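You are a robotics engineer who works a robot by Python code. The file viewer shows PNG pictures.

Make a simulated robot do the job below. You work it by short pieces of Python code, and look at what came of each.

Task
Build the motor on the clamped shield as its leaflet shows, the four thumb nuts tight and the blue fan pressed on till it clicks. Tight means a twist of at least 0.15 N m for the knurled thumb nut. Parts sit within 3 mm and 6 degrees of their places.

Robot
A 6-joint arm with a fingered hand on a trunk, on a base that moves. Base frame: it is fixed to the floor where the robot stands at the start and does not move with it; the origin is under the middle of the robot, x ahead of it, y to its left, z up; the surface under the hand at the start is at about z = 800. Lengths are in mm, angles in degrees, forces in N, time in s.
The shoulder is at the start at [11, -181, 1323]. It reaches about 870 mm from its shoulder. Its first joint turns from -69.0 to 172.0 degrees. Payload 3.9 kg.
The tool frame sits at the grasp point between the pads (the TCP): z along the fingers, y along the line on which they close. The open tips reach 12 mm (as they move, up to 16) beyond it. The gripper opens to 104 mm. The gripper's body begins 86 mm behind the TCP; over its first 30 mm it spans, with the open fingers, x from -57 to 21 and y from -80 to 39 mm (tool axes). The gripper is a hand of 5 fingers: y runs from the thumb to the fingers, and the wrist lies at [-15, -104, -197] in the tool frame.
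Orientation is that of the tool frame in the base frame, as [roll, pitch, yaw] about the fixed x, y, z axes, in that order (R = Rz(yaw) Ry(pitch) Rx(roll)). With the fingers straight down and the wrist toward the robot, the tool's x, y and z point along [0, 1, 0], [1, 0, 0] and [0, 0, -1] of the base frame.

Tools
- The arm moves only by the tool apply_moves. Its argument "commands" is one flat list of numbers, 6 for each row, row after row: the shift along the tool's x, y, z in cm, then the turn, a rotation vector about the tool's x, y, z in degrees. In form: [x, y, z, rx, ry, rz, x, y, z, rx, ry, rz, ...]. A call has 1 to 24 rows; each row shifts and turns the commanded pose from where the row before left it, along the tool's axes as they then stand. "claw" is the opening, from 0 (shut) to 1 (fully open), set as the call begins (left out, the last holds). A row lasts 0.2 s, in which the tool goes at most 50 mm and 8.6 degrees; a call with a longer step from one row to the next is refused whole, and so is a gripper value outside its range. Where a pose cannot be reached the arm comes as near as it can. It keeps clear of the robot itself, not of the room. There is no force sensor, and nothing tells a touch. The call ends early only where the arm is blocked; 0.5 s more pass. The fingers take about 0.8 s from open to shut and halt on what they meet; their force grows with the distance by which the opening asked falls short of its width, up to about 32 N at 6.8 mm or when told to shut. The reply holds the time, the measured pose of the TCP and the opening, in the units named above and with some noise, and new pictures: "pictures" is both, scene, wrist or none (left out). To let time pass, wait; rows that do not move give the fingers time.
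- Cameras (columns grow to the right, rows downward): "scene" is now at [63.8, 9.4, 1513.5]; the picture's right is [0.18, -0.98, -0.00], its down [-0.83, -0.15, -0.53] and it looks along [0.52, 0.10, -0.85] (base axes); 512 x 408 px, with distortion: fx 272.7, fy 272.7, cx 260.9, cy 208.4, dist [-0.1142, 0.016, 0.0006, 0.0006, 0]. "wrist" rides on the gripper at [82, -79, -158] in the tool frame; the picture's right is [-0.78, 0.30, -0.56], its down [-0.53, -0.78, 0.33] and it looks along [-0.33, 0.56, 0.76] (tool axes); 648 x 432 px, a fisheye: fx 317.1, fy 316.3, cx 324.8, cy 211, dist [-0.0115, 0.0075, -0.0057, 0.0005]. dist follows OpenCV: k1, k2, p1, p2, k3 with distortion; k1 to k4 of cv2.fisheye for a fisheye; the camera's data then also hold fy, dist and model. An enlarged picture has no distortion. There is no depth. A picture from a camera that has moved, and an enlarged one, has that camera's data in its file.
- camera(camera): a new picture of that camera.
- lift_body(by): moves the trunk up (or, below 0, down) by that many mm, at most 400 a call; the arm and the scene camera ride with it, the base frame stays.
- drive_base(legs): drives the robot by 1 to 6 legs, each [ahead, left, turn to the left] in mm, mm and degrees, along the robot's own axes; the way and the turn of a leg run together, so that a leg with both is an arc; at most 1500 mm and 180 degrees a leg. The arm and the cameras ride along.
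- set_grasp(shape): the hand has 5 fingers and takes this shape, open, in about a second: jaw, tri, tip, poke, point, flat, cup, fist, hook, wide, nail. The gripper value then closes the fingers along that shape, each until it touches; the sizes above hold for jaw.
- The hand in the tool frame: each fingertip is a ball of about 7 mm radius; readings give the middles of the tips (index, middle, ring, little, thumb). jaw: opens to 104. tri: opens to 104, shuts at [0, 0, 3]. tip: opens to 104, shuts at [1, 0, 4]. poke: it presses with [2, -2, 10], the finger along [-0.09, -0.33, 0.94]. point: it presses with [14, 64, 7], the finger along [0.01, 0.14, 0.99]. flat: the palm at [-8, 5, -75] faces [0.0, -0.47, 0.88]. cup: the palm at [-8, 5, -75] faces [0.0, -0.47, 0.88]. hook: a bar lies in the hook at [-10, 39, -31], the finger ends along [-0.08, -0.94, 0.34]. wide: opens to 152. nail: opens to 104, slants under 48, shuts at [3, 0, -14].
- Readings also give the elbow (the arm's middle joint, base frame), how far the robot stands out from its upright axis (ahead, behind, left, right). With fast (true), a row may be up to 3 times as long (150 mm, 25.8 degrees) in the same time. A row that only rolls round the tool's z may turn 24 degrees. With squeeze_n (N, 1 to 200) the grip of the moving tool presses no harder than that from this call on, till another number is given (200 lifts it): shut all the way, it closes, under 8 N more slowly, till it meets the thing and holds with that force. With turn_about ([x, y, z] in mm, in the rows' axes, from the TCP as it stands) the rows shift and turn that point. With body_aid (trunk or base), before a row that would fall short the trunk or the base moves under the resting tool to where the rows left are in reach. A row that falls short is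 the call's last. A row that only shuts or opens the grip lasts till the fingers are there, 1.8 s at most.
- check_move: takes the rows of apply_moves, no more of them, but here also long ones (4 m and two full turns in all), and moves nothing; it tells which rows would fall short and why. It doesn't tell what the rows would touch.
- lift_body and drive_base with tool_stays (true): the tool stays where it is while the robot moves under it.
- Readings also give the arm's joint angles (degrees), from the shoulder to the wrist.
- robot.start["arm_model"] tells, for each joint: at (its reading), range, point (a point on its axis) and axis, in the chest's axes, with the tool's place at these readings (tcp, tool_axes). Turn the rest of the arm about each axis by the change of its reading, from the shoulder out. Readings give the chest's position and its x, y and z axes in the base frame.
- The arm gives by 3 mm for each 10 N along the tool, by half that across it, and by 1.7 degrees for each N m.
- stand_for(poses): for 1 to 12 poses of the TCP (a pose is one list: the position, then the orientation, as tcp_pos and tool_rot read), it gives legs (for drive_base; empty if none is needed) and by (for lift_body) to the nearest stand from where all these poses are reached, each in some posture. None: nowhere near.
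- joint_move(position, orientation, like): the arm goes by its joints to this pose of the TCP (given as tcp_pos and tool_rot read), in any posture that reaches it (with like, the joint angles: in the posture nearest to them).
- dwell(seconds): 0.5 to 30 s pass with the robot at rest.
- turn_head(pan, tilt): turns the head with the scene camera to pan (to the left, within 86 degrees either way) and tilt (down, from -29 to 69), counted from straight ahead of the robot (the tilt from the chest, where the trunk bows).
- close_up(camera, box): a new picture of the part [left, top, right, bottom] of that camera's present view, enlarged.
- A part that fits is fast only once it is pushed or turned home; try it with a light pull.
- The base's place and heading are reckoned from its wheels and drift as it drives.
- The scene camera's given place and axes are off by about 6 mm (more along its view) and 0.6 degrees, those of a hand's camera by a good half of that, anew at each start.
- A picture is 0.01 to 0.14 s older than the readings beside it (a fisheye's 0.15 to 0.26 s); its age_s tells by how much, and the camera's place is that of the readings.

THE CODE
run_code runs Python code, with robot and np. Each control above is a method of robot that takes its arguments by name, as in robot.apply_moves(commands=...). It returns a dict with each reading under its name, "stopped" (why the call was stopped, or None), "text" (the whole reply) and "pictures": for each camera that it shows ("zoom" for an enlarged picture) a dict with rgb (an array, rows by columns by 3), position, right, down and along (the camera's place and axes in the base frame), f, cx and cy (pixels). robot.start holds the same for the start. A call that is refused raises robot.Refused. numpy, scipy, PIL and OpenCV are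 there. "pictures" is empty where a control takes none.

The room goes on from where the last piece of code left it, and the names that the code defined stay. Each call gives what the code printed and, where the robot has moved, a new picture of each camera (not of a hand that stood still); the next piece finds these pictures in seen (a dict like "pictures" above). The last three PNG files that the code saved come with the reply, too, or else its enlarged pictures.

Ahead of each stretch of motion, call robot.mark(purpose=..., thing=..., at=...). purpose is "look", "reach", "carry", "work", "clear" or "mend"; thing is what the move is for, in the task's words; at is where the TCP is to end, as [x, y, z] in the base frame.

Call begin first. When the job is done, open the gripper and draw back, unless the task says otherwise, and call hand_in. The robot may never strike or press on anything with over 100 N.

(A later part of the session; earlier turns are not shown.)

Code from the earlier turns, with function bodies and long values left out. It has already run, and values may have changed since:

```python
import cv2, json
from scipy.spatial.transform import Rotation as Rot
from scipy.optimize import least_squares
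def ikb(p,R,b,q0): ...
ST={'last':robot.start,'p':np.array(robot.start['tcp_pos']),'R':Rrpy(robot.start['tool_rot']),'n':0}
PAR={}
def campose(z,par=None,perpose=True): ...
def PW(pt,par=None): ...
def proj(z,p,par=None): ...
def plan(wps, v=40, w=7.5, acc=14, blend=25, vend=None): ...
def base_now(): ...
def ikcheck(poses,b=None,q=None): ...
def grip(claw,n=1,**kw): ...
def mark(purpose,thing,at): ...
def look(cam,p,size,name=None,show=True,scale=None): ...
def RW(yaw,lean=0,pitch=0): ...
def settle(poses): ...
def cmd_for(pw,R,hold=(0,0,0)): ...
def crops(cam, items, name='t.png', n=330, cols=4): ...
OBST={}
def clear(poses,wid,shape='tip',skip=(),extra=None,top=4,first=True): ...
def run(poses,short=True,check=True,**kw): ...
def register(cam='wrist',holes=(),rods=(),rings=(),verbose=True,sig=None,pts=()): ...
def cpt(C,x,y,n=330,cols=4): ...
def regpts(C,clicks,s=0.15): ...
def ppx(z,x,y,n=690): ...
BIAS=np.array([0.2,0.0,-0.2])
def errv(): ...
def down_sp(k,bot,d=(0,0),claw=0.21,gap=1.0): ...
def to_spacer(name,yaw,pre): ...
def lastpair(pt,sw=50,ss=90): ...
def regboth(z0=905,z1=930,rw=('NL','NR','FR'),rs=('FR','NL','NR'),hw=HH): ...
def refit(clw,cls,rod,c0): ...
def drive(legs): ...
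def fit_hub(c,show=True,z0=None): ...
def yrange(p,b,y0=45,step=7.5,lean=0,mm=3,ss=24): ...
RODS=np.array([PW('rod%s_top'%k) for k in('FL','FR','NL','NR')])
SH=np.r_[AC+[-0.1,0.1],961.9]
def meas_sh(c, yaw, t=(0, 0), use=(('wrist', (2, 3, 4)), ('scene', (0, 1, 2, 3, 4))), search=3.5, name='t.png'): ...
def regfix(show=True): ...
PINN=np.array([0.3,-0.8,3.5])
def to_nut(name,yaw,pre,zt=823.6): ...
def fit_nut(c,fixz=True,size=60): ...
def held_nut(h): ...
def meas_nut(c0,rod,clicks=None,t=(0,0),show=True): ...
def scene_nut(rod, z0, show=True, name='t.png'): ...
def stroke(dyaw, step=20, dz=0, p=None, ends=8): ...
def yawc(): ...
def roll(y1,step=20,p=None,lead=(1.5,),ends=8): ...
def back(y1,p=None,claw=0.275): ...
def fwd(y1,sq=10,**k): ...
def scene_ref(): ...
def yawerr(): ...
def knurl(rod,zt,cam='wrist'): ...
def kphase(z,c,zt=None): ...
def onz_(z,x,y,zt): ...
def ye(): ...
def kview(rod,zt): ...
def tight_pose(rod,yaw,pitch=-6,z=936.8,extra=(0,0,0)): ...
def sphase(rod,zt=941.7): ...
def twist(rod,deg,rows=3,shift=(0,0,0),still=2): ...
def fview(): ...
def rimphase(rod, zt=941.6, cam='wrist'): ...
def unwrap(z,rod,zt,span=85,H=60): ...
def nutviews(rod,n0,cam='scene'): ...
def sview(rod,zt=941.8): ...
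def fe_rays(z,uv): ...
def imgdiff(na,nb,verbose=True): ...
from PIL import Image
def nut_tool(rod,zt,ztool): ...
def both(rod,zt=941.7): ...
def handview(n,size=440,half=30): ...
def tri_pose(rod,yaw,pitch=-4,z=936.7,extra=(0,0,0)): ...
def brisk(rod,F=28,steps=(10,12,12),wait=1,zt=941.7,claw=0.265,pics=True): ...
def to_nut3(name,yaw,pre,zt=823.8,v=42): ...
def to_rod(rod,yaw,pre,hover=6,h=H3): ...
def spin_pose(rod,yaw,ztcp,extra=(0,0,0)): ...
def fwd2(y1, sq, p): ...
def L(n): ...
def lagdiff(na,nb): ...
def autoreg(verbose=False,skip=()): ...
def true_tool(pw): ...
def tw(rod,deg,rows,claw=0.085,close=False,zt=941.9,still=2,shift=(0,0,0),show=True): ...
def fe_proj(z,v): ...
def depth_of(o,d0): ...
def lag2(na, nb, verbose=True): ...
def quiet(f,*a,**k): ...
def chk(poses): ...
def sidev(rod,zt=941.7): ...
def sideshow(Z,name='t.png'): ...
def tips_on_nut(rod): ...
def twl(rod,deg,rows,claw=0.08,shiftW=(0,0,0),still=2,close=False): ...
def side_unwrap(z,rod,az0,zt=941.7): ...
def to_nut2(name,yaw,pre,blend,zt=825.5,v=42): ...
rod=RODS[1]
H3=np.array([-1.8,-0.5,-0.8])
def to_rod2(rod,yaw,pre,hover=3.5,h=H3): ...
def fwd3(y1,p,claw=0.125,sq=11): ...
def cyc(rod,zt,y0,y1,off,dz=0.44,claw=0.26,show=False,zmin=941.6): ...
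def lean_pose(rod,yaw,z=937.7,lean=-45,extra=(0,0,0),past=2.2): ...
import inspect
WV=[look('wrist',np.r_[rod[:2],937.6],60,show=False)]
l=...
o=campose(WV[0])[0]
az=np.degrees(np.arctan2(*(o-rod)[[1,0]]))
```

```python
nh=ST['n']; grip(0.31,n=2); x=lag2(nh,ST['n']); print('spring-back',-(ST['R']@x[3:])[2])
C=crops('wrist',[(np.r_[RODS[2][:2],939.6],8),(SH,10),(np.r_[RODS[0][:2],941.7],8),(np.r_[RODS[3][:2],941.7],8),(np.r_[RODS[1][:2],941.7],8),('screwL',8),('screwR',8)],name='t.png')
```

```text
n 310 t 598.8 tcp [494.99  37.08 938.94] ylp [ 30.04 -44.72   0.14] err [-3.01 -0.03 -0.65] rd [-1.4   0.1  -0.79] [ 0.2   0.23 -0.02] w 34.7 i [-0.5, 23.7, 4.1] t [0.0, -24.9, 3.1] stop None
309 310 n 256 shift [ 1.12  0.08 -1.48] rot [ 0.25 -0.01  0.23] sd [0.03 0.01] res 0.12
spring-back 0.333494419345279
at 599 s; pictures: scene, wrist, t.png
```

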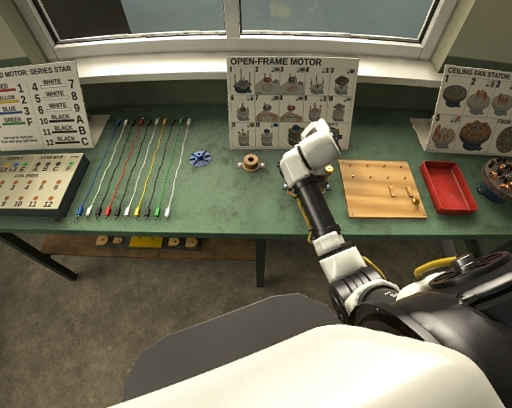

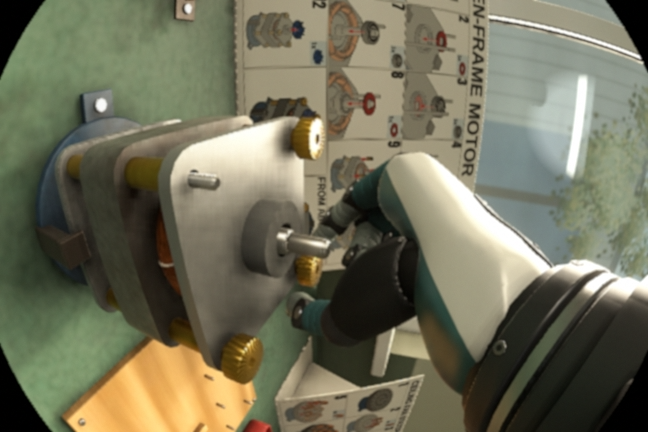

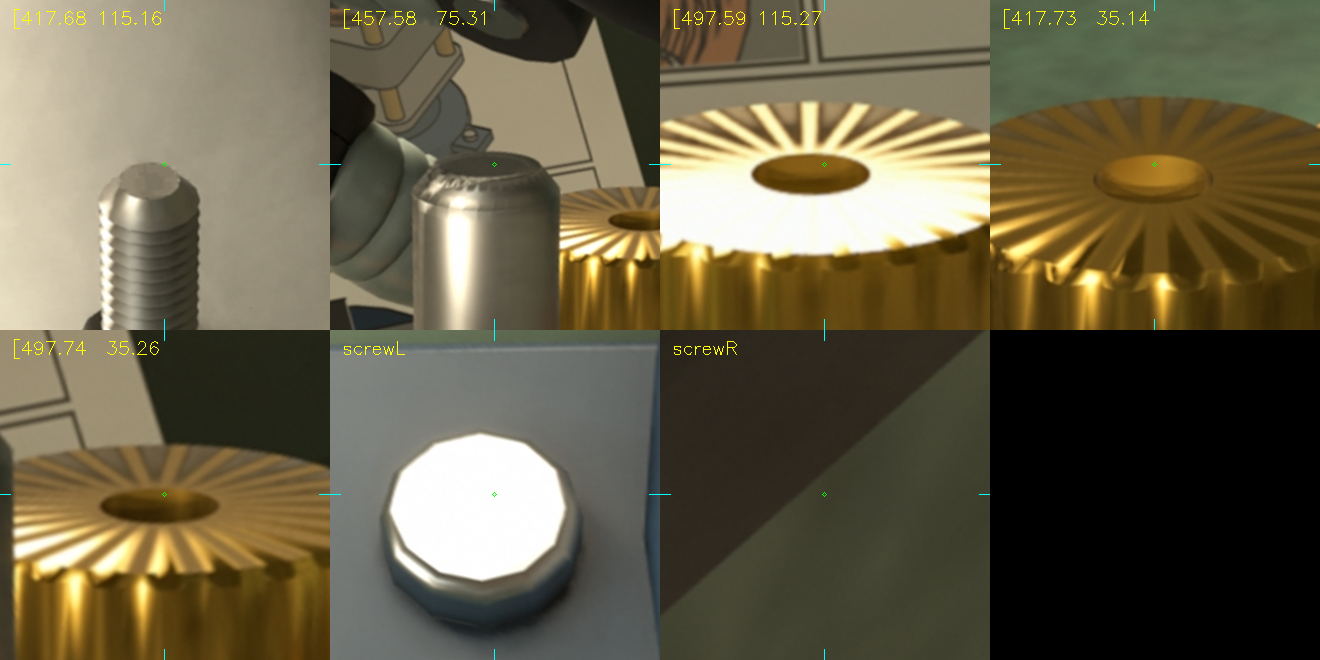

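```python
register('wrist',pts=regpts(C,[(151,180),(486,165),(811,174),(1153,178),(478,507)]),sig=[1.5,1.5,1.5,.3,.3,.3])
tips_on_nut(rod); print(errv())
pt,z,u=cpt(C,160,505); o,Rc=campose(z); 
from scipy.optimize import minimize_scalar
r=least_squares(lambda h:proj(z,np.r_[rod[:2],h[0]])-u,[941.7]); print('FR top',r.x,r.fun)
WV.append(look('wrist',np.r_[rod[:2],937.6],60,show=False))
ps=twist(rod,-31,rows=5,shift=ST['R'].T@np.array([0,0,0.9]),still=2); print(ikcheck(ps)); print(np.array([p for p,R in ps]).round(1)); print(chk(ps))
```

```text
reg wrist [ 0.59 -0.85  0.18  0.03 -0.01  0.04] res [ 0.53  0.17 -2.79 -0.18  0.11 -0.52  0.23  0.59  0.16 -0.  ]
   index past the axis 3.6, along y 23.4, R 23.6, z 936.5
   thumb past the axis 2.5, along y -25.2, R 25.3, z 937.0
[-2.21  0.04 -0.72]
FR top [941.16] [-0.58  2.74]
{'margin': np.float64(17.8), 'sing': 86, 'err': np.float64(0.0), 'dq': np.float64(9.0), 'q': array([  2.,  28.,   0., 103.,  17., -49., -45.])}
[[497.9  37.1 939.8]
 [497.9  37.1 939.9]
 [497.8  37.1 940.1]
 [497.8  37.1 940.3]
 [497.7  37.1 940.5]
 [497.7  37.1 940.5]
 [497.7  37.1 940.5]]
every row is in reach
fingertips at the last pose, as now bent (base frame): [[510.0, 56.0, 937.0], [470.0, 47.0, 980.0], [474.0, 42.0, 997.0], [475.0, 38.0, 1010.0], [486.0, 14.0, 938.0]]
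at 599 s; pictures: scene, wrist, 2619_zoom.png
```

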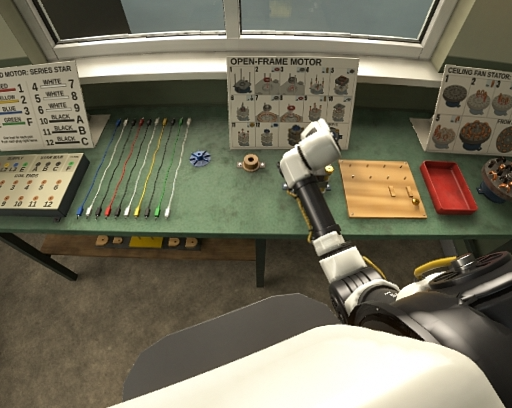

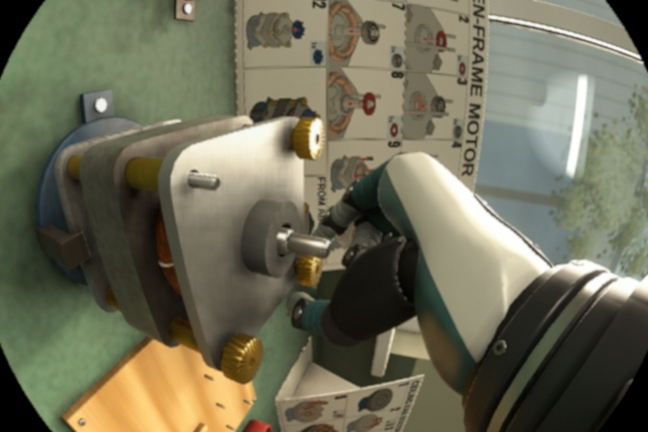

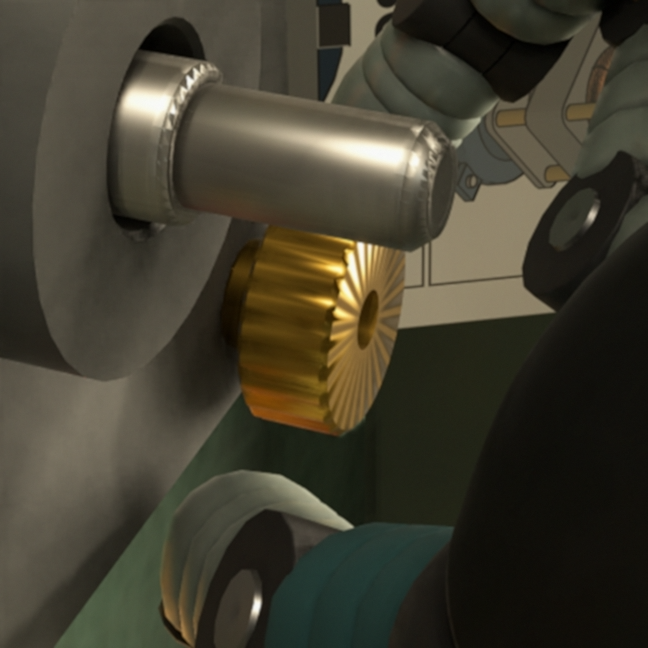

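```python
mark('work','FR thumb nut',ps[-1][0])
run(ps,claw=0.31); tips_on_nut(rod)
WV.append(look('wrist',np.r_[rod[:2],937.6],60,show=False)); sideshow(WV[-3:])
C=crops('wrist',[(np.r_[RODS[2][:2],939.6],8),(SH,10),(np.r_[RODS[0][:2],941.7],8),(np.r_[RODS[3][:2],941.7],8),(np.r_[RODS[1][:2],941.7],8),('screwL',8),('screwR',8)],name='u.png')
```

```text
n 311 t 601.2 tcp [495.36  37.26 941.17] ylp [ 60.38 -44.76  -0.28] err [-2.38  0.18  0.69] rd [-1.94  0.92 -0.69] [ 0.29  0.11 -0.38] w 34.7 i [-0.5, 23.7, 4.1] t [0.0, -24.9, 3.1] stop None
   index past the axis 2.6, along y 24.1, R 24.2, z 938.7
   thumb past the axis 1.6, along y -24.5, R 24.6, z 938.9
at 601 s; pictures: scene, wrist, t.png, u.png
```

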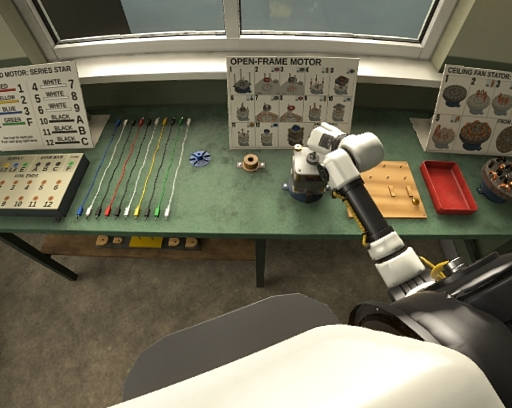

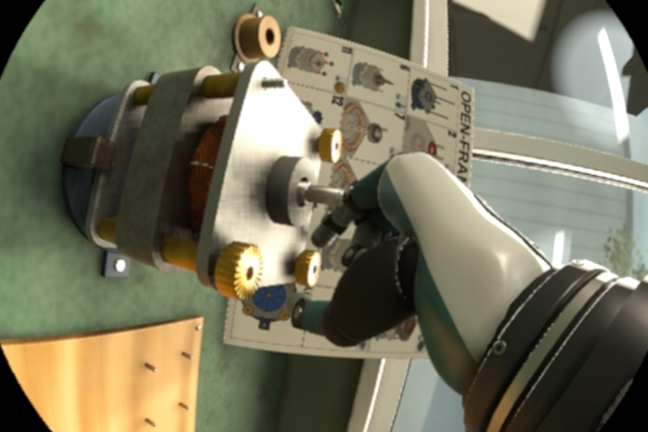

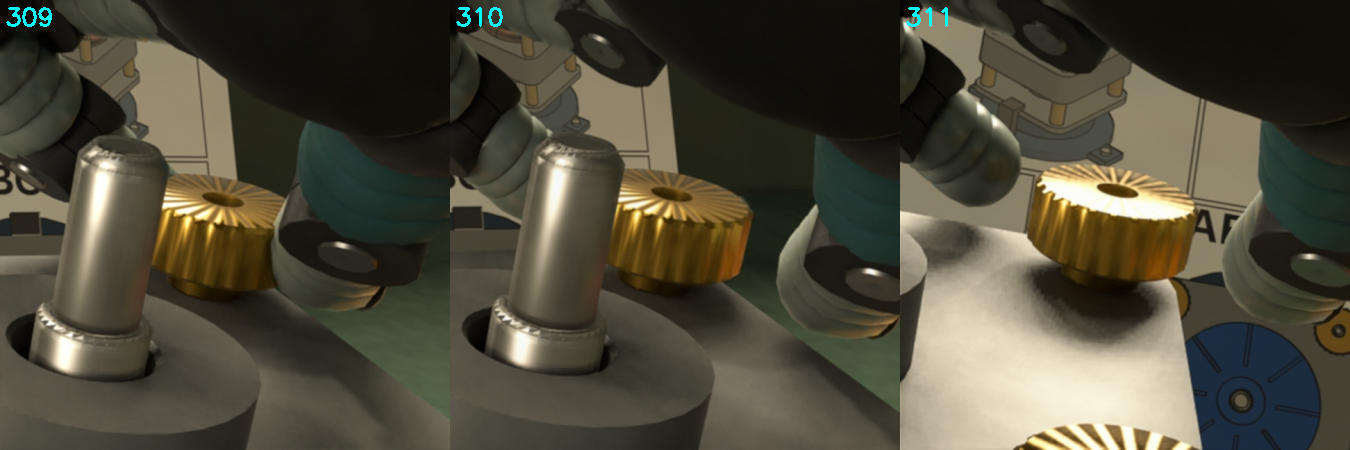

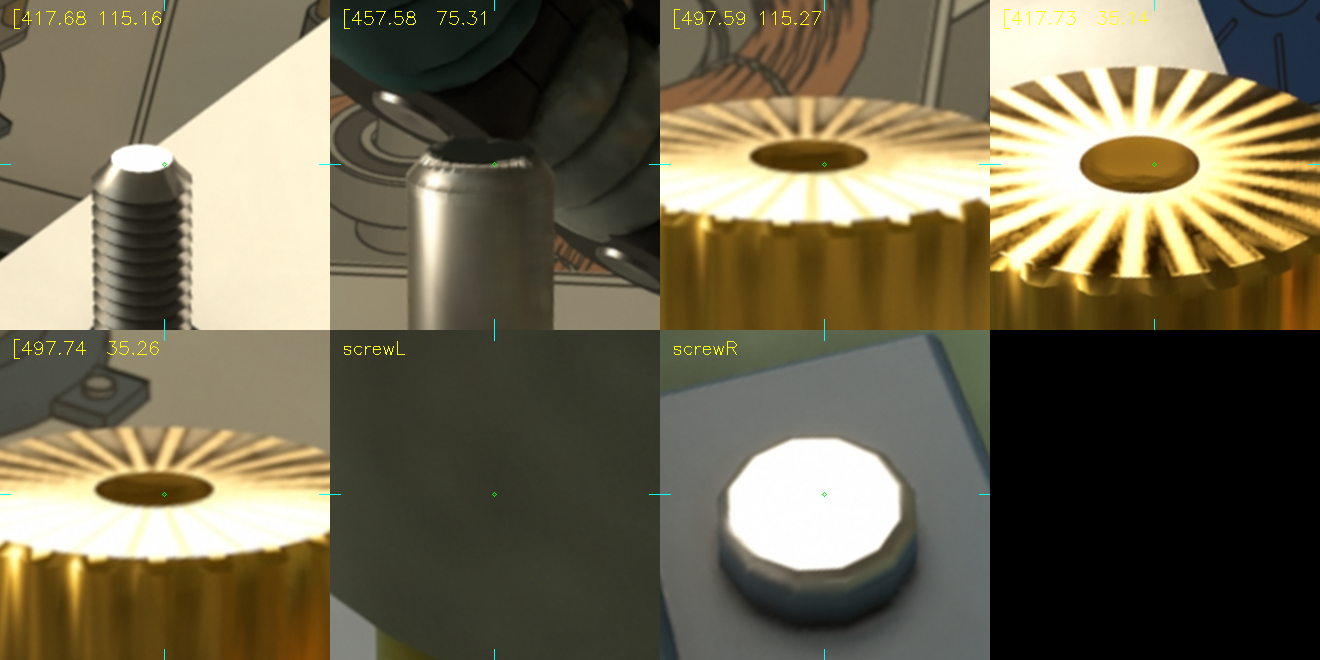

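```python
register('wrist',pts=regpts(C,[(142,158),(480,150),(809,156),(1139,164),(815,504)]),sig=[1.5,1.5,1.5,.3,.3,.3])
tips_on_nut(rod)
for xy,rr in (((155,489),RODS[1]),((809,156),RODS[0]),((1139,164),RODS[3])):
    pt,z,u=cpt(C,*xy); r=least_squares(lambda h:proj(z,np.r_[rr[:2],941.7+h[0]])-u,[0.]); print('top',941.7+r.x,r.fun)
```

```text
reg wrist [ 0.87 -0.63 -0.61  0.01  0.03  0.16] res [ 0.88  0.21 -3.16 -0.29  0.31 -0.35 -0.06  0.25  0.03  0.21]
   index past the axis 3.7, along y 23.9, R 24.2, z 938.1
   thumb past the axis 2.7, along y -24.7, R 24.8, z 938.3
top [941.98] [-1.19  5.76]
top [942.14] [-0.7   9.21]
top [941.77] [-3.49 15.36]
at 601 s; pictures: none, as the robot has not moved
```

```python
WV=WV[-1:]
twl(rod,11,2,close=True); sideshow(WV)
Image.fromarray(cv2.resize(np.vstack([side_unwrap(z,rod,az-5) for z in WV]),None,fx=1,fy=2)).save('u.png')
```

```text
n 312 t 603.2 tcp [498.28  35.75 939.17] ylp [ 49.9  -44.88  -0.1 ] err [ 0.35 -1.34 -1.32] rd [-1.33 -1.39 -0.59] [0.13 0.04 0.01] w 12.3 i [1.3, 13.8, 2.8] t [-1.4, -16.4, 2.6] stop None
   tips [[1.3, 13.8, 2.8], [-1.4, -16.4, 2.6]] ye [0.01 0.11]
   index past the axis 3.6, along y 14.8, R 15.2, z 936.3
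   thumb past the axis 5.4, along y -15.4, R 16.4, z 938.3
at 603 s; pictures: scene, wrist, t.png, u.png
```

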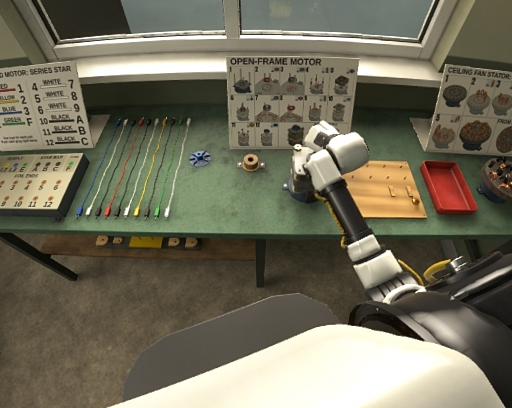

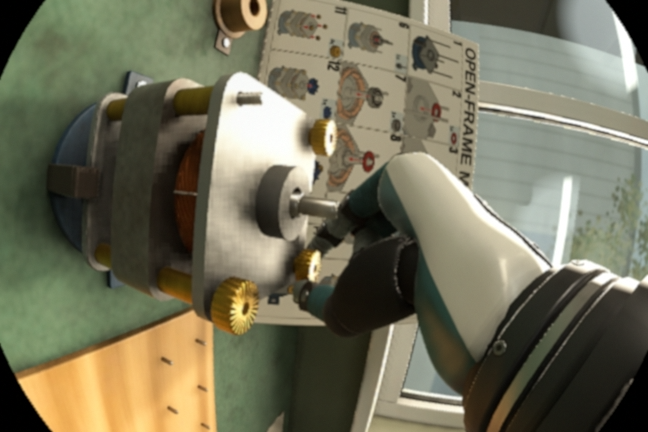

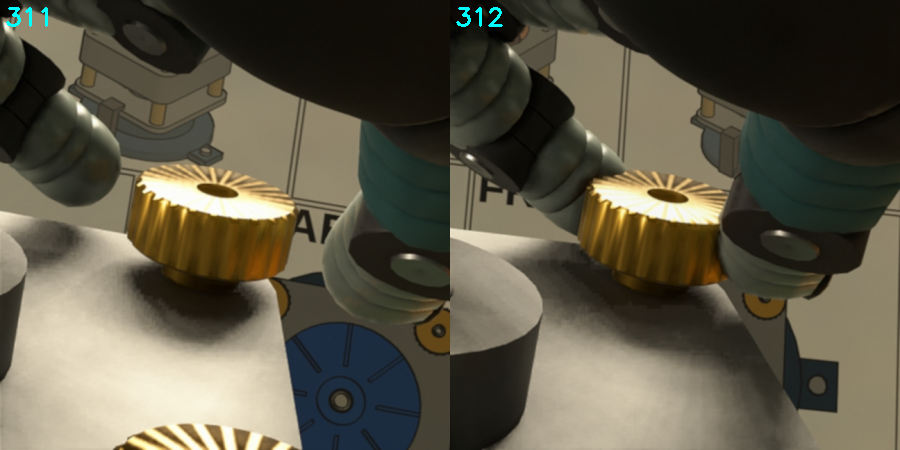

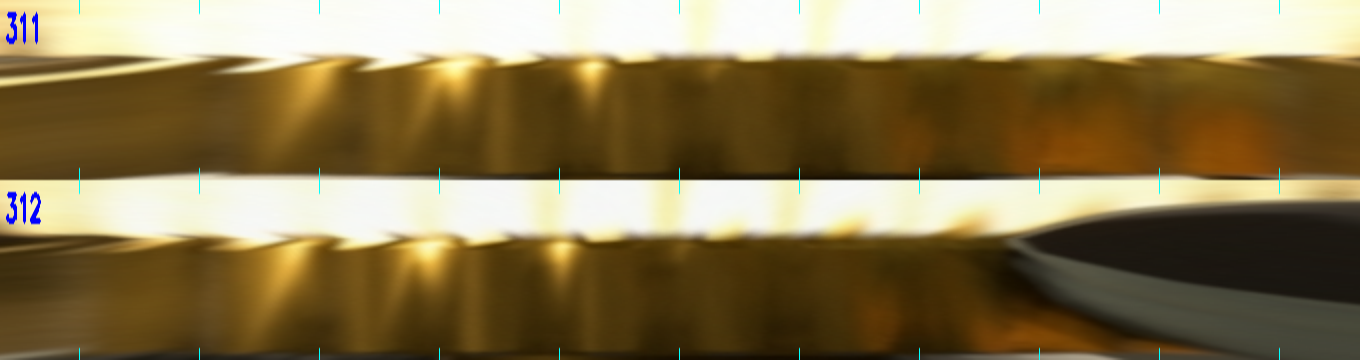

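```python
twl(rod,10,2); sideshow(WV)
Image.fromarray(cv2.resize(np.vstack([side_unwrap(z,rod,az-10) for z in WV]),None,fx=1,fy=2)).save('u.png')
```

```text
n 313 t 604.3 tcp [498.34  36.16 940.73] ylp [ 39.94 -44.81  -0.09] err [ 0.6  -0.64  0.24] rd [-0.84 -1.2  -0.69] [0.19 0.08 0.05] w 13.2 i [0.0, 13.7, 3.6] t [-1.4, -16.4, 2.6] stop None
   tips [[0.0, 13.7, 3.6], [-1.4, -16.4, 2.6]] ye [0.05 0.11]
   index past the axis 4.6, along y 15.4, R 16.1, z 938.2
   thumb past the axis 4.9, along y -14.7, R 15.5, z 939.8
at 604 s; pictures: scene, wrist, t.png, u.png
```

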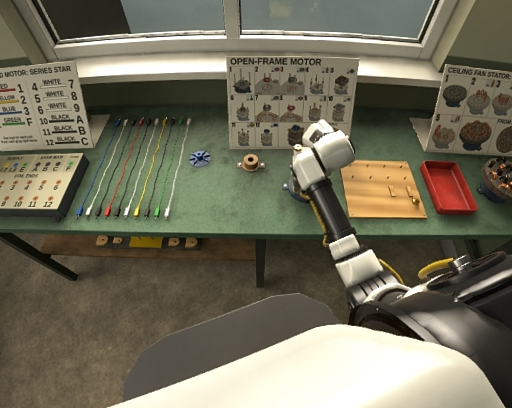

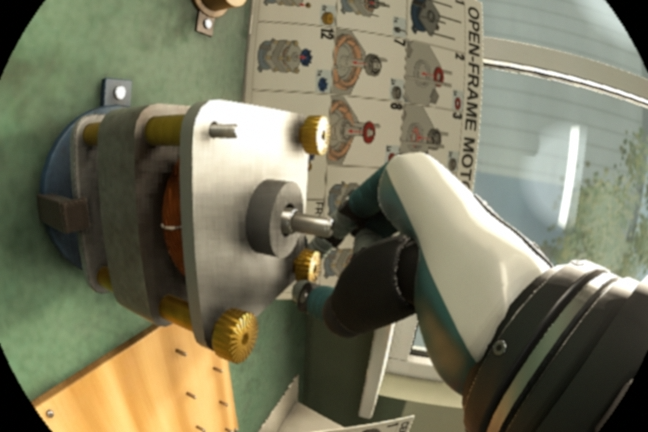

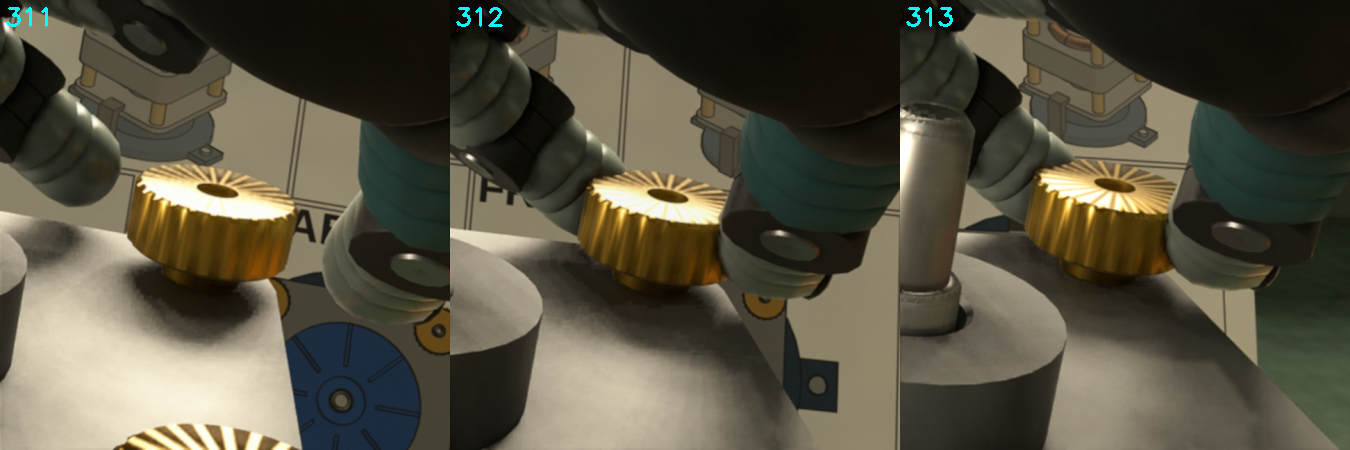

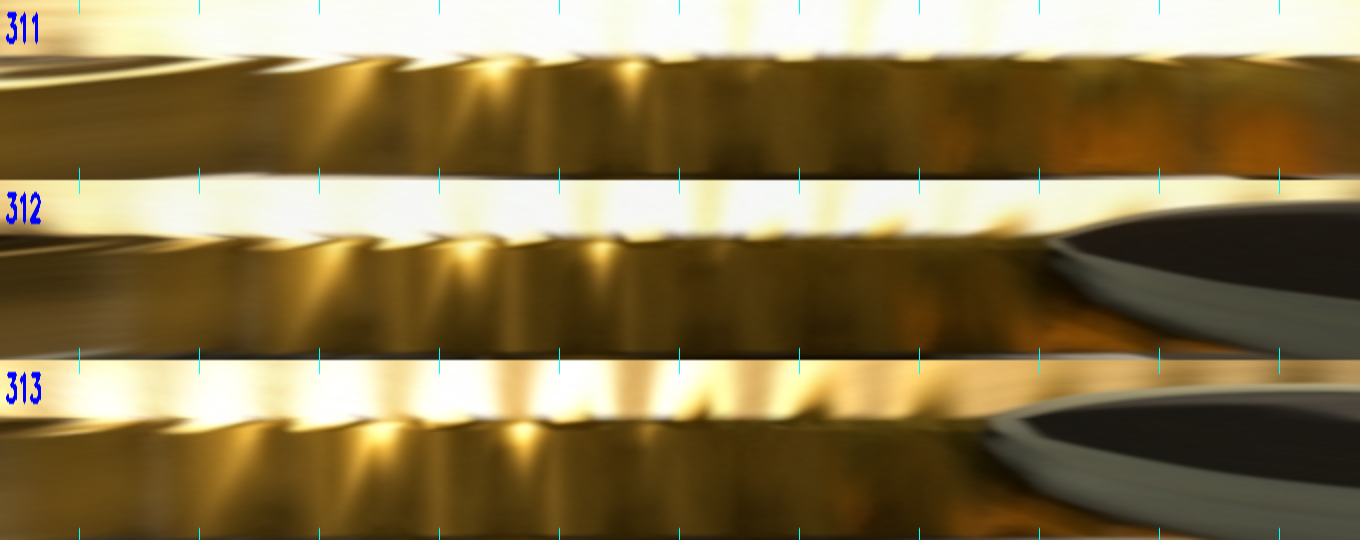

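```python
twl(rod,10,2); sideshow(WV[-3:])
Image.fromarray(cv2.resize(np.vstack([side_unwrap(z,rod,az-15) for z in WV]),None,fx=1,fy=2)).save('u.png')
```

```text
n 314 t 605.2 tcp [498.16  35.64 940.22] ylp [ 29.93 -45.02   0.28] err [ 0.59 -0.83 -0.27] rd [-0.77 -1.28 -0.59] [-0.12  0.16 -0.22] w 13.2 i [0.0, 13.7, 3.6] t [0.5, -16.4, 2.9] stop None
   tips [[0.0, 13.7, 3.6], [0.5, -16.4, 2.9]] ye [-0.22 -0.2 ]
   index past the axis 4.7, along y 15.3, R 16.0, z 937.6
   thumb past the axis 3.8, along y -14.8, R 15.3, z 937.9
at 605 s; pictures: scene, wrist, t.png, u.png
```

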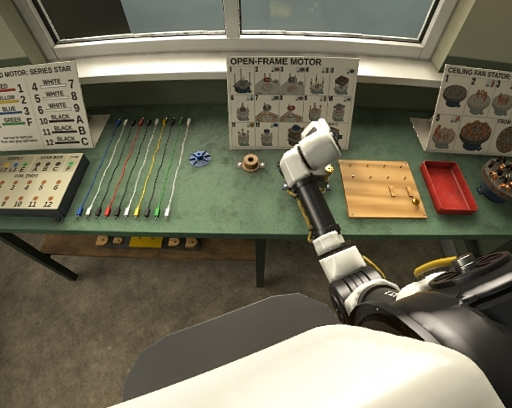

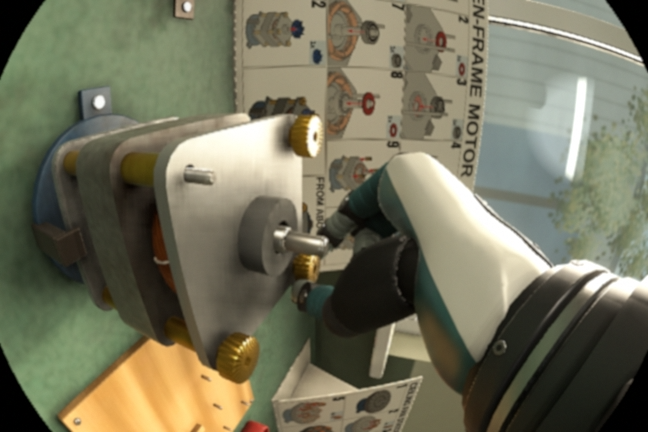

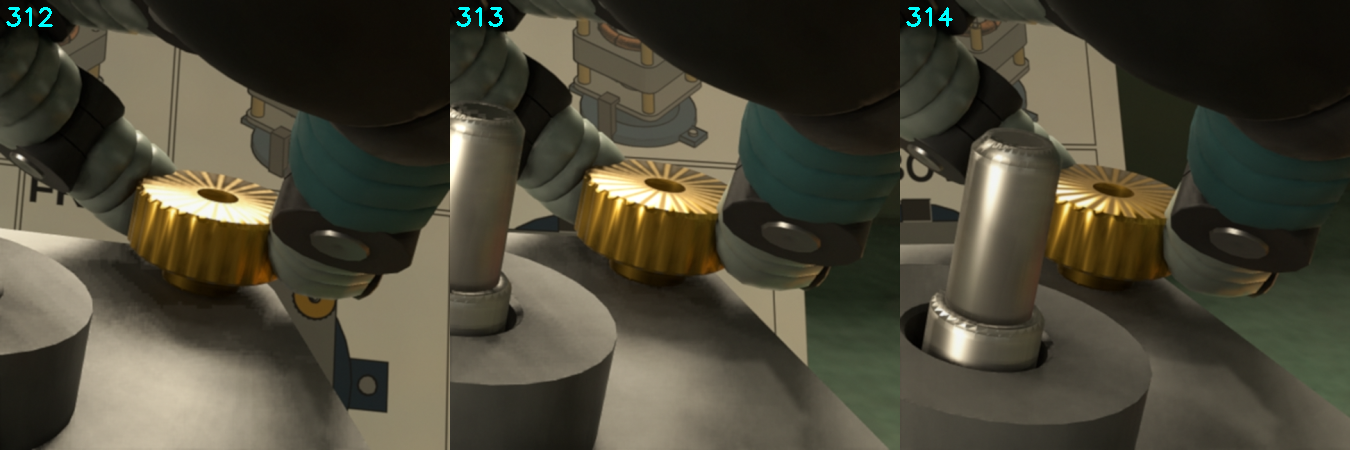

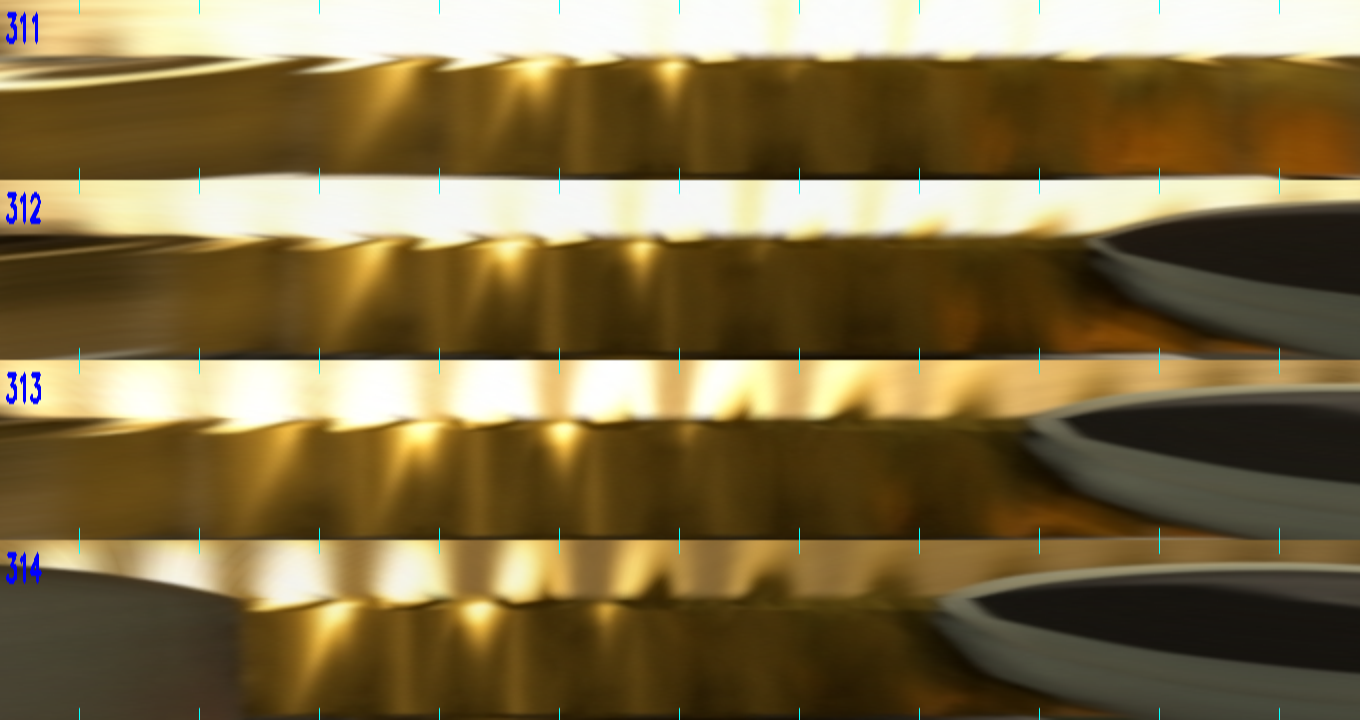

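```python
nh=ST['n']; grip(0.31,n=2); x=lag2(nh,ST['n']); print('spring-back',-(ST['R']@x[3:])[2], ST['R']@x[3:], ST['R']@x[:3])
for a,b in((280,281),(277,278),(309,310),(246,245),(255,256)):
    try:
        x=lag2(a,b); Rr=L(b)['cmdR']; print('   world rot',(Rr@x[3:]).round(2),'shift',(Rr@x[:3]).round(2))
    except Exception as e: print(a,b,e)
```

```text
n 315 t 606.7 tcp [495.6   35.51 940.72] ylp [ 29.69 -45.     0.32] err [-1.97 -0.97  0.23] rd [-1.07 -0.78 -0.49] [-0.12  0.19 -0.5 ] w 32.7 i [0.6, 23.1, 3.6] t [0.5, -24.4, 2.8] stop None
314 315 n 226 shift [ 0.58 -1.03 -0.85] rot [ 0.64 -0.01  0.53] sd [0.03 0.01] res 0.12
spring-back 0.8268208245095893 [-0.04  0.06 -0.83] [-1.4   0.36  0.19]
280 281 n 473 shift [-0.61 -0.91 -1.09] rot [ 0.46 -0.11  0.26] sd [0.02 0.01] res 0.12
   world rot [-0.1   0.15 -0.51] shift [-0.87  0.42  1.21]
277 278 n 320 shift [-4.62 -0.46  5.42] rot [ 0.28 -0.39  0.22] sd [0.03 0.01] res 0.14
   world rot [-0.39 -0.07 -0.35] shift [ 1.51 -6.95 -0.56]
309 310 n 256 shift [ 1.12  0.08 -1.48] rot [ 0.25 -0.01  0.23] sd [0.03 0.01] res 0.12
   world rot [-0.02  0.01 -0.33] shift [-0.85  1.63  0.25]
246 245 n 627 shift [0.57 0.09 0.7 ] rot [ 0.1   0.07 -0.07] sd [0.02 0.  ] res 0.08
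   world rot [-0.09  0.08  0.07] shift [-0.54  0.22 -0.7 ]
255 256 n 513 shift [-2.62  0.04 -0.35] rot [ 0.01 -0.18  0.29] sd [0.04 0.01] res 0.11
   world rot [-0.02  0.17 -0.3 ] shift [-2.57 -0.53  0.35]
at 607 s; pictures: scene, wrist
```

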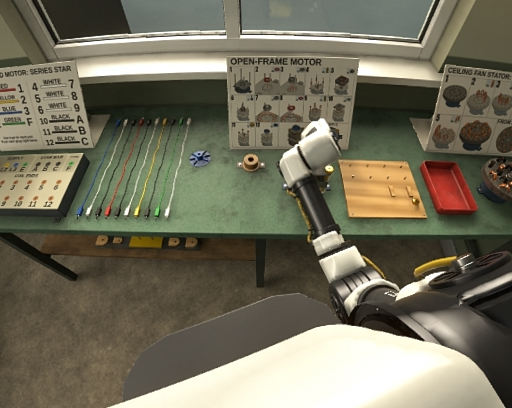

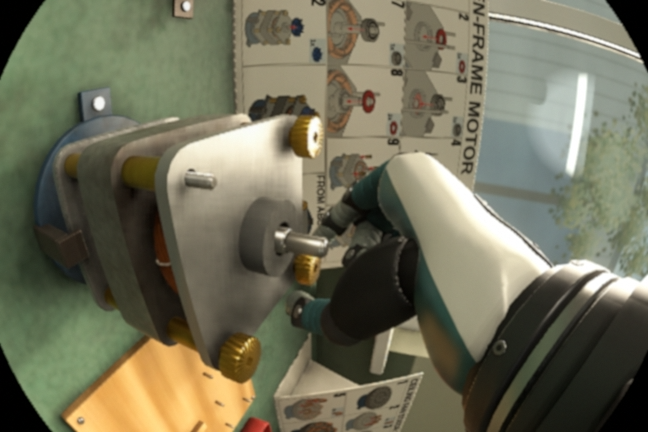

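```python
print(OBST.keys(), PW('n4'), PINN, H3, BIAS)
p=PW('n4')
for yaw in range(10,111,10):
    R=RW(yaw); tgt=cmd_for([p[0],p[1],825.5-3.5],R,PINN)
    pre=[(ST['p']+[0,0,32],ST['R']),(np.array([470,-60,965.]),RW((yaw+30)/2,-15))]
    ps=settle(plan(pre+[(tgt+[0,0,42],R),(tgt,R)],v=42,w=8.3,acc=13,vend=6,blend=[16,45,24,0]))
    print(yaw,ikcheck(ps),len(ps))
```

```text
dict_keys(['rodFL', 'rodFR', 'rodNL', 'rodNR', 'plate', 'clampN', 'clampF', 'seat', 'n4', 'board', 'spFR', 'spFL', 'spNL', 'spNR', 'stack', 'stand', 'shaft', 'topplate', 'hub', 'nutNR', 'nutFL', 'nutFR']) [ 396.47 -267.06  823.97] [ 0.3 -0.8  3.5] [-1.8 -0.5 -0.8] [ 0.2  0.  -0.2]
10 {'margin': np.float64(12.9), 'sing': 3, 'err': np.float64(0.0), 'dq': np.float64(53.2), 'q': array([-22.,  65.,   0.,  72.,  81., -25., -13.])} 18
20 {'margin': np.float64(-32.1), 'sing': 0, 'err': np.float64(3.7), 'dq': np.float64(18.8), 'q': array([-98., 116.,   0.,  66.,  92.,  39.,  35.])} 18
30 {'margin': np.float64(16.9), 'sing': 0, 'err': np.float64(0.0), 'dq': np.float64(30.6), 'q': array([ -8.,  63.,   0.,  57., 105., -44., -58.])} 18
40 {'margin': np.float64(16.9), 'sing': 19, 'err': np.float64(0.0), 'dq': np.float64(20.9), 'q': array([  3.,  61.,   0.,  47., 103., -56., -73.])} 18
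50 {'margin': np.float64(16.9), 'sing': 0, 'err': np.float64(0.1), 'dq': np.float64(19.1), 'q': array([ 26.,  56.,   0.,  22.,  90., -71., -94.])} 18
60 {'margin': np.float64(5.8), 'sing': 0, 'err': np.float64(68.7), 'dq': np.float64(37.1), 'q': array([  38.,   53.,    0.,   10.,   81.,  -81., -107.])} 18
70 {'margin': np.float64(-2.9), 'sing': 5, 'err': np.float64(98.5), 'dq': np.float64(43.1), 'q': array([  2.,  58.,   0.,  58., 106., -83., -90.])} 18
80 {'margin': np.float64(-18.0), 'sing': 1, 'err': np.float64(103.2), 'dq': np.float64(53.8), 'q': array([  2.,  57.,   0.,  61., 106., -93., -96.])} 19
90 {'margin': np.float64(4.7), 'sing': 2, 'err': np.float64(181.7), 'dq': np.float64(35.5), 'q': array([  32.,   51.,    0.,   28.,   78., -104., -120.])} 19
100 {'margin': np.float64(-8.0), 'sing': 4, 'err': np.float64(170.5), 'dq': np.float64(33.4), 'q': array([   7.,   55.,    0.,   63.,   97., -109., -112.])} 20
110 {'margin': np.float64(-14.9), 'sing': 1, 'err': np.float64(411.7), 'dq': np.float64(129.2), 'q': array([ -34.,   59.,    0.,  116.,  128., -119.,  -92.])} 20
at 607 s; pictures: none, as the robot has not moved
```

```python
p=PW('n4'); rodN=RODS[2]
def qpath(ps,q=None):
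    q=np.array(ST['last']['joint angles']) if q is None else q; b=base_now(); out=[]
    for p_,R_ in ps:
        q,e,s=ikb(p_,R_,b,q); out.append(np.r_[q,e,s])
    return np.array(out)
for yaw in (34,37,40,43,46):
    R=RW(yaw); tgt=cmd_for([p[0],p[1],825.5-3.5],R,PINN)
    pre=[(ST['p']+[0,0,32],ST['R']),(np.array([470,-70,960.]),RW((yaw+30)/2,-15))]
    ps=settle(plan(pre+[(tgt+[0,0,42],R),(tgt,R)],v=42,w=8.3,acc=13,vend=6,blend=[16,45,24,0]))
    print(yaw,ikcheck(ps),len(ps))
    if yaw==40: print(qpath(ps).round(0)); clear(ps,33,'tip',first=False,skip=('board',),top=6); print(chk(ps))
```

```text
34 {'margin': np.float64(16.9), 'sing': 17, 'err': np.float64(0.0), 'dq': np.float64(25.8), 'q': array([ -4.,  62.,   0.,  54., 105., -48., -64.])} 17
37 {'margin': np.float64(16.9), 'sing': 19, 'err': np.float64(0.0), 'dq': np.float64(24.3), 'q': array([ -1.,  61.,   0.,  50., 104., -52., -69.])} 17
40 {'margin': np.float64(16.9), 'sing': 22, 'err': np.float64(0.0), 'dq': np.float64(20.2), 'q': array([  3.,  61.,   0.,  47., 103., -56., -73.])} 18
[[ 12.  12.   0.  95. -22. -61. -19.   0.  88.]
 [ 12.  13.   0.  98. -19. -65. -20.   0.  91.]
 [ 10.  22.   0. 102.  -5. -69. -17.   0.  92.]
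 [  7.  33.   0. 104.  11. -69. -12.   0.  80.]
 [  2.  45.   0. 104.  27. -64.  -6.   0.  67.]
 [ -5.  58.   0. 102.  45. -54.  -4.   0.  53.]
 [-13.  67.   0. 100.  55. -43.  -4.   0.  40.]
 [-22.  76.   0.  96.  68. -31.  -8.   0.  27.]
 [-28.  81.   0.  90.  88. -25. -23.   0.  22.]
 [-25.  79.   0.  82. 106. -30. -43.   0.  27.]
 [-19.  75.   0.  73. 113. -38. -56.   0.  33.]
 [-13.  71.   0.  63. 113. -47. -63.   0.  35.]
 [ -7.  67.   0.  56. 110. -52. -68.   0.  35.]
 [ -2.  64.   0.  52. 107. -54. -70.   0.  33.]
 [  1.  62.   0.  49. 104. -55. -72.   0.  31.]
 [  2.  61.   0.  47. 103. -56. -73.   0.  30.]
 [  3.  61.   0.  47. 103. -56. -73.   0.  29.]
 [  3.  61.   0.  47. 103. -56. -73.   0.  29.]]
clear [('n4', (4.5, 'thumb', 0.99)), ('nutFR', (11.1, 'thumb', 0.0)), ('topplate', (18.9, 'thumb', 0.0)), ('rodFR', (19.3, 'thumb', 0.0)), ('shaft', (24.7, 'thumb', 0.0)), ('hub', (30.6, 'thumb', 0.0))]
every row is in reach
fingertips at the last pose, as now bent (base frame): [[409.0, -250.0, 822.0], [394.0, -274.0, 874.0], [402.0, -288.0, 883.0], [408.0, -298.0, 888.0], [373.0, -280.0, 823.0]]
43 {'margin': np.float64(16.9), 'sing': 24, 'err': np.float64(0.0), 'dq': np.float64(20.3), 'q': array([  7.,  60.,   0.,  43., 101., -60., -78.])} 18
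46 {'margin': np.float64(16.9), 'sing': 19, 'err': np.float64(0.0), 'dq': np.float64(19.8), 'q': array([ 12.,  58.,   0.,  37.,  99., -64., -83.])} 18
at 607 s; pictures: scene, wrist
```

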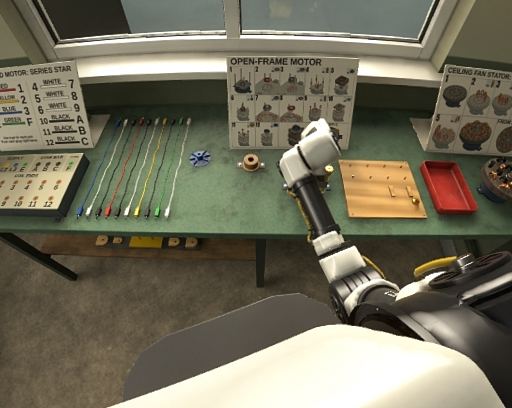

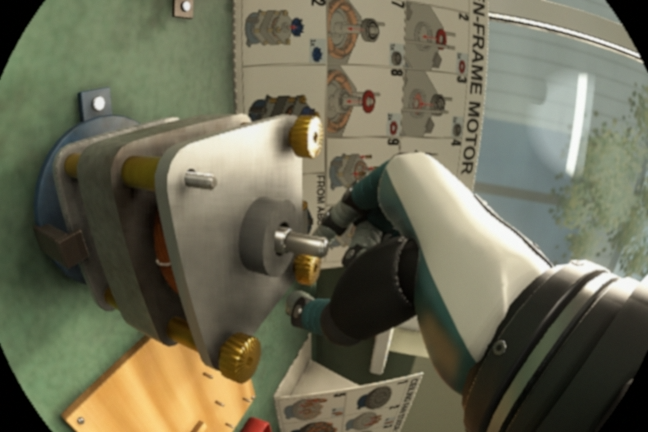

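```python
PAR['p:scene:%d'%ST['n']]=PAR['p:scene:134'].copy()
z=look('scene',PW('n4')+[20,40,0],190)
for k in ('n1','n2','n3','n4','bscrew1','bscrew2'): 
    try: print(k,PW(k))
    except Exception as e: print(k,e)
print(OBST['board'],OBST['n4'])
```

```text
n1 [397.19 -97.23 823.97]
n2 [ 383.22 -140.29  823.97]
n3 [ 386.83 -197.43  823.97]
n4 [ 396.47 -267.06  823.97]
bscrew1 [562.68 -54.59 813.12]
bscrew2 [352.79 -54.89 813.12]
(458, -170, 170, 812) (np.float64(396.311102462855), np.float64(-266.798275543483), 11.3, 825)
at 607 s; pictures: s315_1262.png
```

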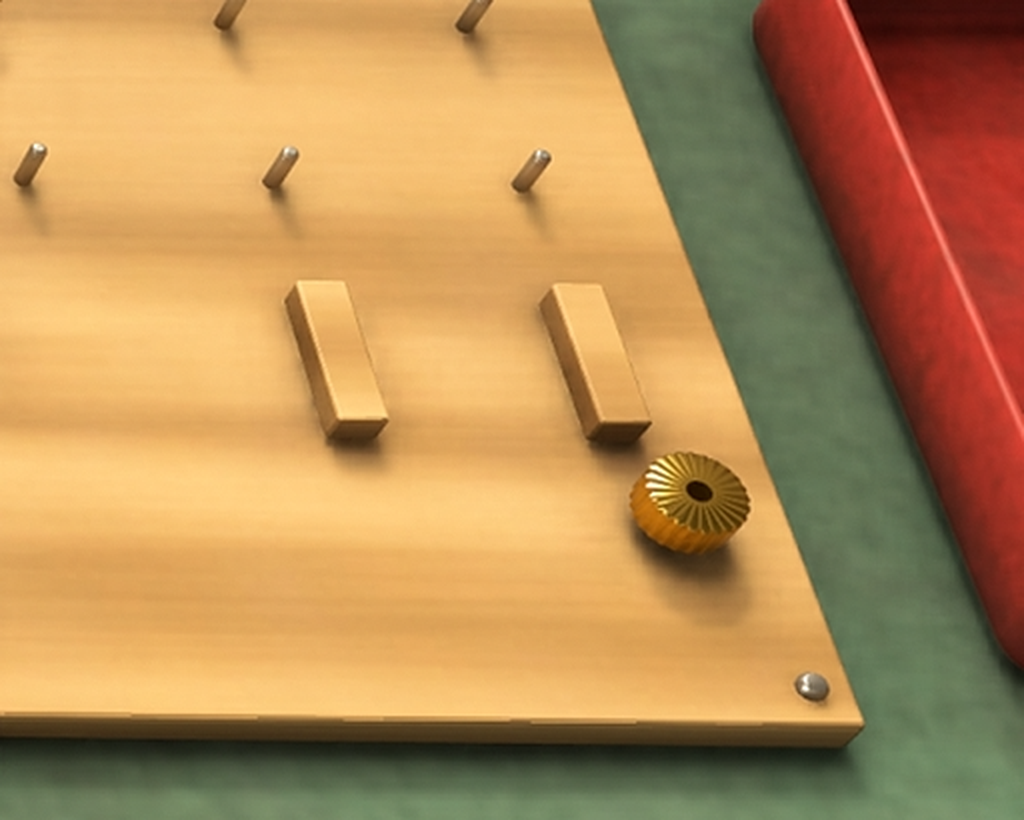

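```python
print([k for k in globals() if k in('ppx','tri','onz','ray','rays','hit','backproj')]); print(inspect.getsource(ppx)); print(z['rgb'].shape)
def onz(z,u,zz):
    r=least_squares(lambda h:proj(z,np.r_[h,zz])-np.array(u,float),PW('n4')[:2]); return r.x
sc=z['rgb'].shape[1]/1024
for nm,u,zz in (('nut',(700,490),824),('bl',(587,437),812),('br',(637,443),812),('b mid',(597,444),812),('far l',(540,303),812),('screw',(813,686),813.1)):
    print(nm,onz(z,np.array(u)*sc,zz))
for h in (818,820,822,824): print(h,onz(z,np.array((600,424))*sc,h),onz(z,np.array((650,422))*sc,h),onz(z,np.array((553,284))*sc,h))
```

```text
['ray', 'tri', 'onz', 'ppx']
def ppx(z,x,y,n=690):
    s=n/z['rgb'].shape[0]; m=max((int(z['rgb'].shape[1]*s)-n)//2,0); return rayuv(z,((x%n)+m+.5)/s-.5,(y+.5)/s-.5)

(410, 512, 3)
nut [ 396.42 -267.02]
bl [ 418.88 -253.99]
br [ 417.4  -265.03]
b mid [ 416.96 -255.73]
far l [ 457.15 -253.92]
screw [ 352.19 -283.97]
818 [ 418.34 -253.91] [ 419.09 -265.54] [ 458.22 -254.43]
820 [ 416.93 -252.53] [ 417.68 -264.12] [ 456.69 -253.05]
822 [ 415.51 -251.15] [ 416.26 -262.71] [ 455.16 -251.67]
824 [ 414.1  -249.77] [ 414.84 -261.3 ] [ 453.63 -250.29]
at 607 s; pictures: none, as the robot has not moved
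```

```python
import linecache
srcs=[(k,''.join(v[2])) for k,v in linecache.cache.items() if len(v)>2 and 'def onz' in ''.join(v[2])]
for k,s in srcs:
    i=s.index('def onz'); print(k,s[i:i+200].split('\n')[:3])
OBST['blk1']=(423,-259.5,7.5,818.5); OBST['blk2']=(437,-259.5,7.5,818.5); OBST['blk3']=(452,-259.5,7.5,818.5)
for yaw,ln in ((55,-10),(60,-12),(60,-15),(65,-15),(65,-20),(70,-20),(80,-25)):
    R=RW(yaw,ln); tgt=cmd_for([p[0],p[1],825.5-3.5],R,PINN)
    pre=[(ST['p']+[0,0,32],ST['R']),(np.array([470,-70,960.]),RW((yaw+30)/2,-25))]
    ps=settle(plan(pre+[(tgt+[0,0,42],R),(tgt,R)],v=42,w=8.3,acc=13,vend=6,blend=[16,45,24,0]))
    print(yaw,ln,ikcheck(ps),len(ps)); clear(ps,33,'tip',first=False,skip=('board',),top=4)
```

```text
code7 ['def onz(name,x,y,z):', '    o,d=ray(name,x,y); return o+d*(z-o[2])/d[2]', 'P={']
code192 ['def onz_(z,x,y,zt): o,d=ppx(z,x,y); return o+d*(zt-o[2])/d[2]', 'for z,xy in((k0[0],(322*690/648,307*690/648)),(k1[0],(333,312)),(k2[0],(338,319))):', "    c=onz_(z,*xy,941.7); a=fitring(z,c,[(2.75,0)],'log"]
code334 ['def onz(z,u,zz):', "    r=least_squares(lambda h:proj(z,np.r_[h,zz])-np.array(u,float),PW('n4')[:2]); return r.x", "sc=z['rgb'].shape[1]/1024"]
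code335 ["def onz' in ''.join(v[2])]", 'for k,s in srcs:', "    i=s.index('def onz'); print(k,s[i:i+200].split('\\n')[:3])"]
55 -10 {'margin': np.float64(16.9), 'sing': 3, 'err': np.float64(6.2), 'dq': np.float64(36.4), 'q': array([ -2.,  62.,   0.,  51., 108., -54., -91.])} 17
clear [('blk1', (3.8, 'index', 0.99)), ('n4', (4.5, 'thumb', 0.96)), ('nutFR', (11.4, 'index', 0.0)), ('blk2', (15.2, 'index', 0.97))]
60 -12 {'margin': np.float64(16.9), 'sing': 5, 'err': np.float64(0.0), 'dq': np.float64(63.5), 'q': array([ -1.,  62.,   0.,  49., 108., -57., -97.])} 17
clear [('n4', (4.5, 'thumb', 0.96)), ('blk1', (5.8, 'index', 0.99)), ('nutFR', (11.6, 'index', 0.0)), ('blk2', (17.3, 'index', 0.99))]
60 -15 {'margin': np.float64(-42.1), 'sing': 9, 'err': np.float64(0.0), 'dq': np.float64(46.3), 'q': array([-108.,  118.,    0.,   55.,   80.,   56.,   11.])} 17
clear [('n4', (4.5, 'thumb', 0.96)), ('blk1', (5.8, 'index', 0.99)), ('nutFR', (11.6, 'index', 0.0)), ('blk2', (17.3, 'index', 0.99))]
65 -15 {'margin': np.float64(16.9), 'sing': 5, 'err': np.float64(0.0), 'dq': np.float64(57.8), 'q': array([  -1.,   62.,    0.,   49.,  110.,  -58., -104.])} 17
clear [('n4', (4.6, 'thumb', 0.99)), ('blk1', (7.7, 'index', 0.97)), ('nutFR', (11.7, 'index', 0.0)), ('topplate', (19.4, 'thumb', 0.0))]
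65 -20 {'margin': np.float64(-41.6), 'sing': 8, 'err': np.float64(0.0), 'dq': np.float64(43.0), 'q': array([-108.,  117.,    0.,   58.,   82.,   57.,    1.])} 17
clear [('n4', (4.6, 'thumb', 0.99)), ('blk1', (7.7, 'index', 0.97)), ('nutFR', (11.7, 'index', 0.0)), ('blk2', (19.3, 'index', 0.97))]
70 -20 {'margin': np.float64(-46.4), 'sing': 9, 'err': np.float64(0.0), 'dq': np.float64(48.6), 'q': array([-112.,  119.,    0.,   52.,   80.,   62.,    2.])} 17
clear [('n4', (4.6, 'thumb', 0.99)), ('blk1', (9.7, 'index', 0.99)), ('nutFR', (11.9, 'index', 0.0)), ('topplate', (19.6, 'thumb', 0.0))]
80 -25 {'margin': np.float64(16.9), 'sing': 4, 'err': np.float64(0.0), 'dq': np.float64(51.1), 'q': array([   1.,   61.,    0.,   43.,  116.,  -63., -129.])} 18
clear [('n4', (4.6, 'thumb', 0.96)), ('nutFR', (11.3, 'thumb', 0.0)), ('blk1', (13.5, 'index', 0.99)), ('topplate', (19.1, 'thumb', 0.0))]
at 607 s; pictures: none, as the robot has not moved
```

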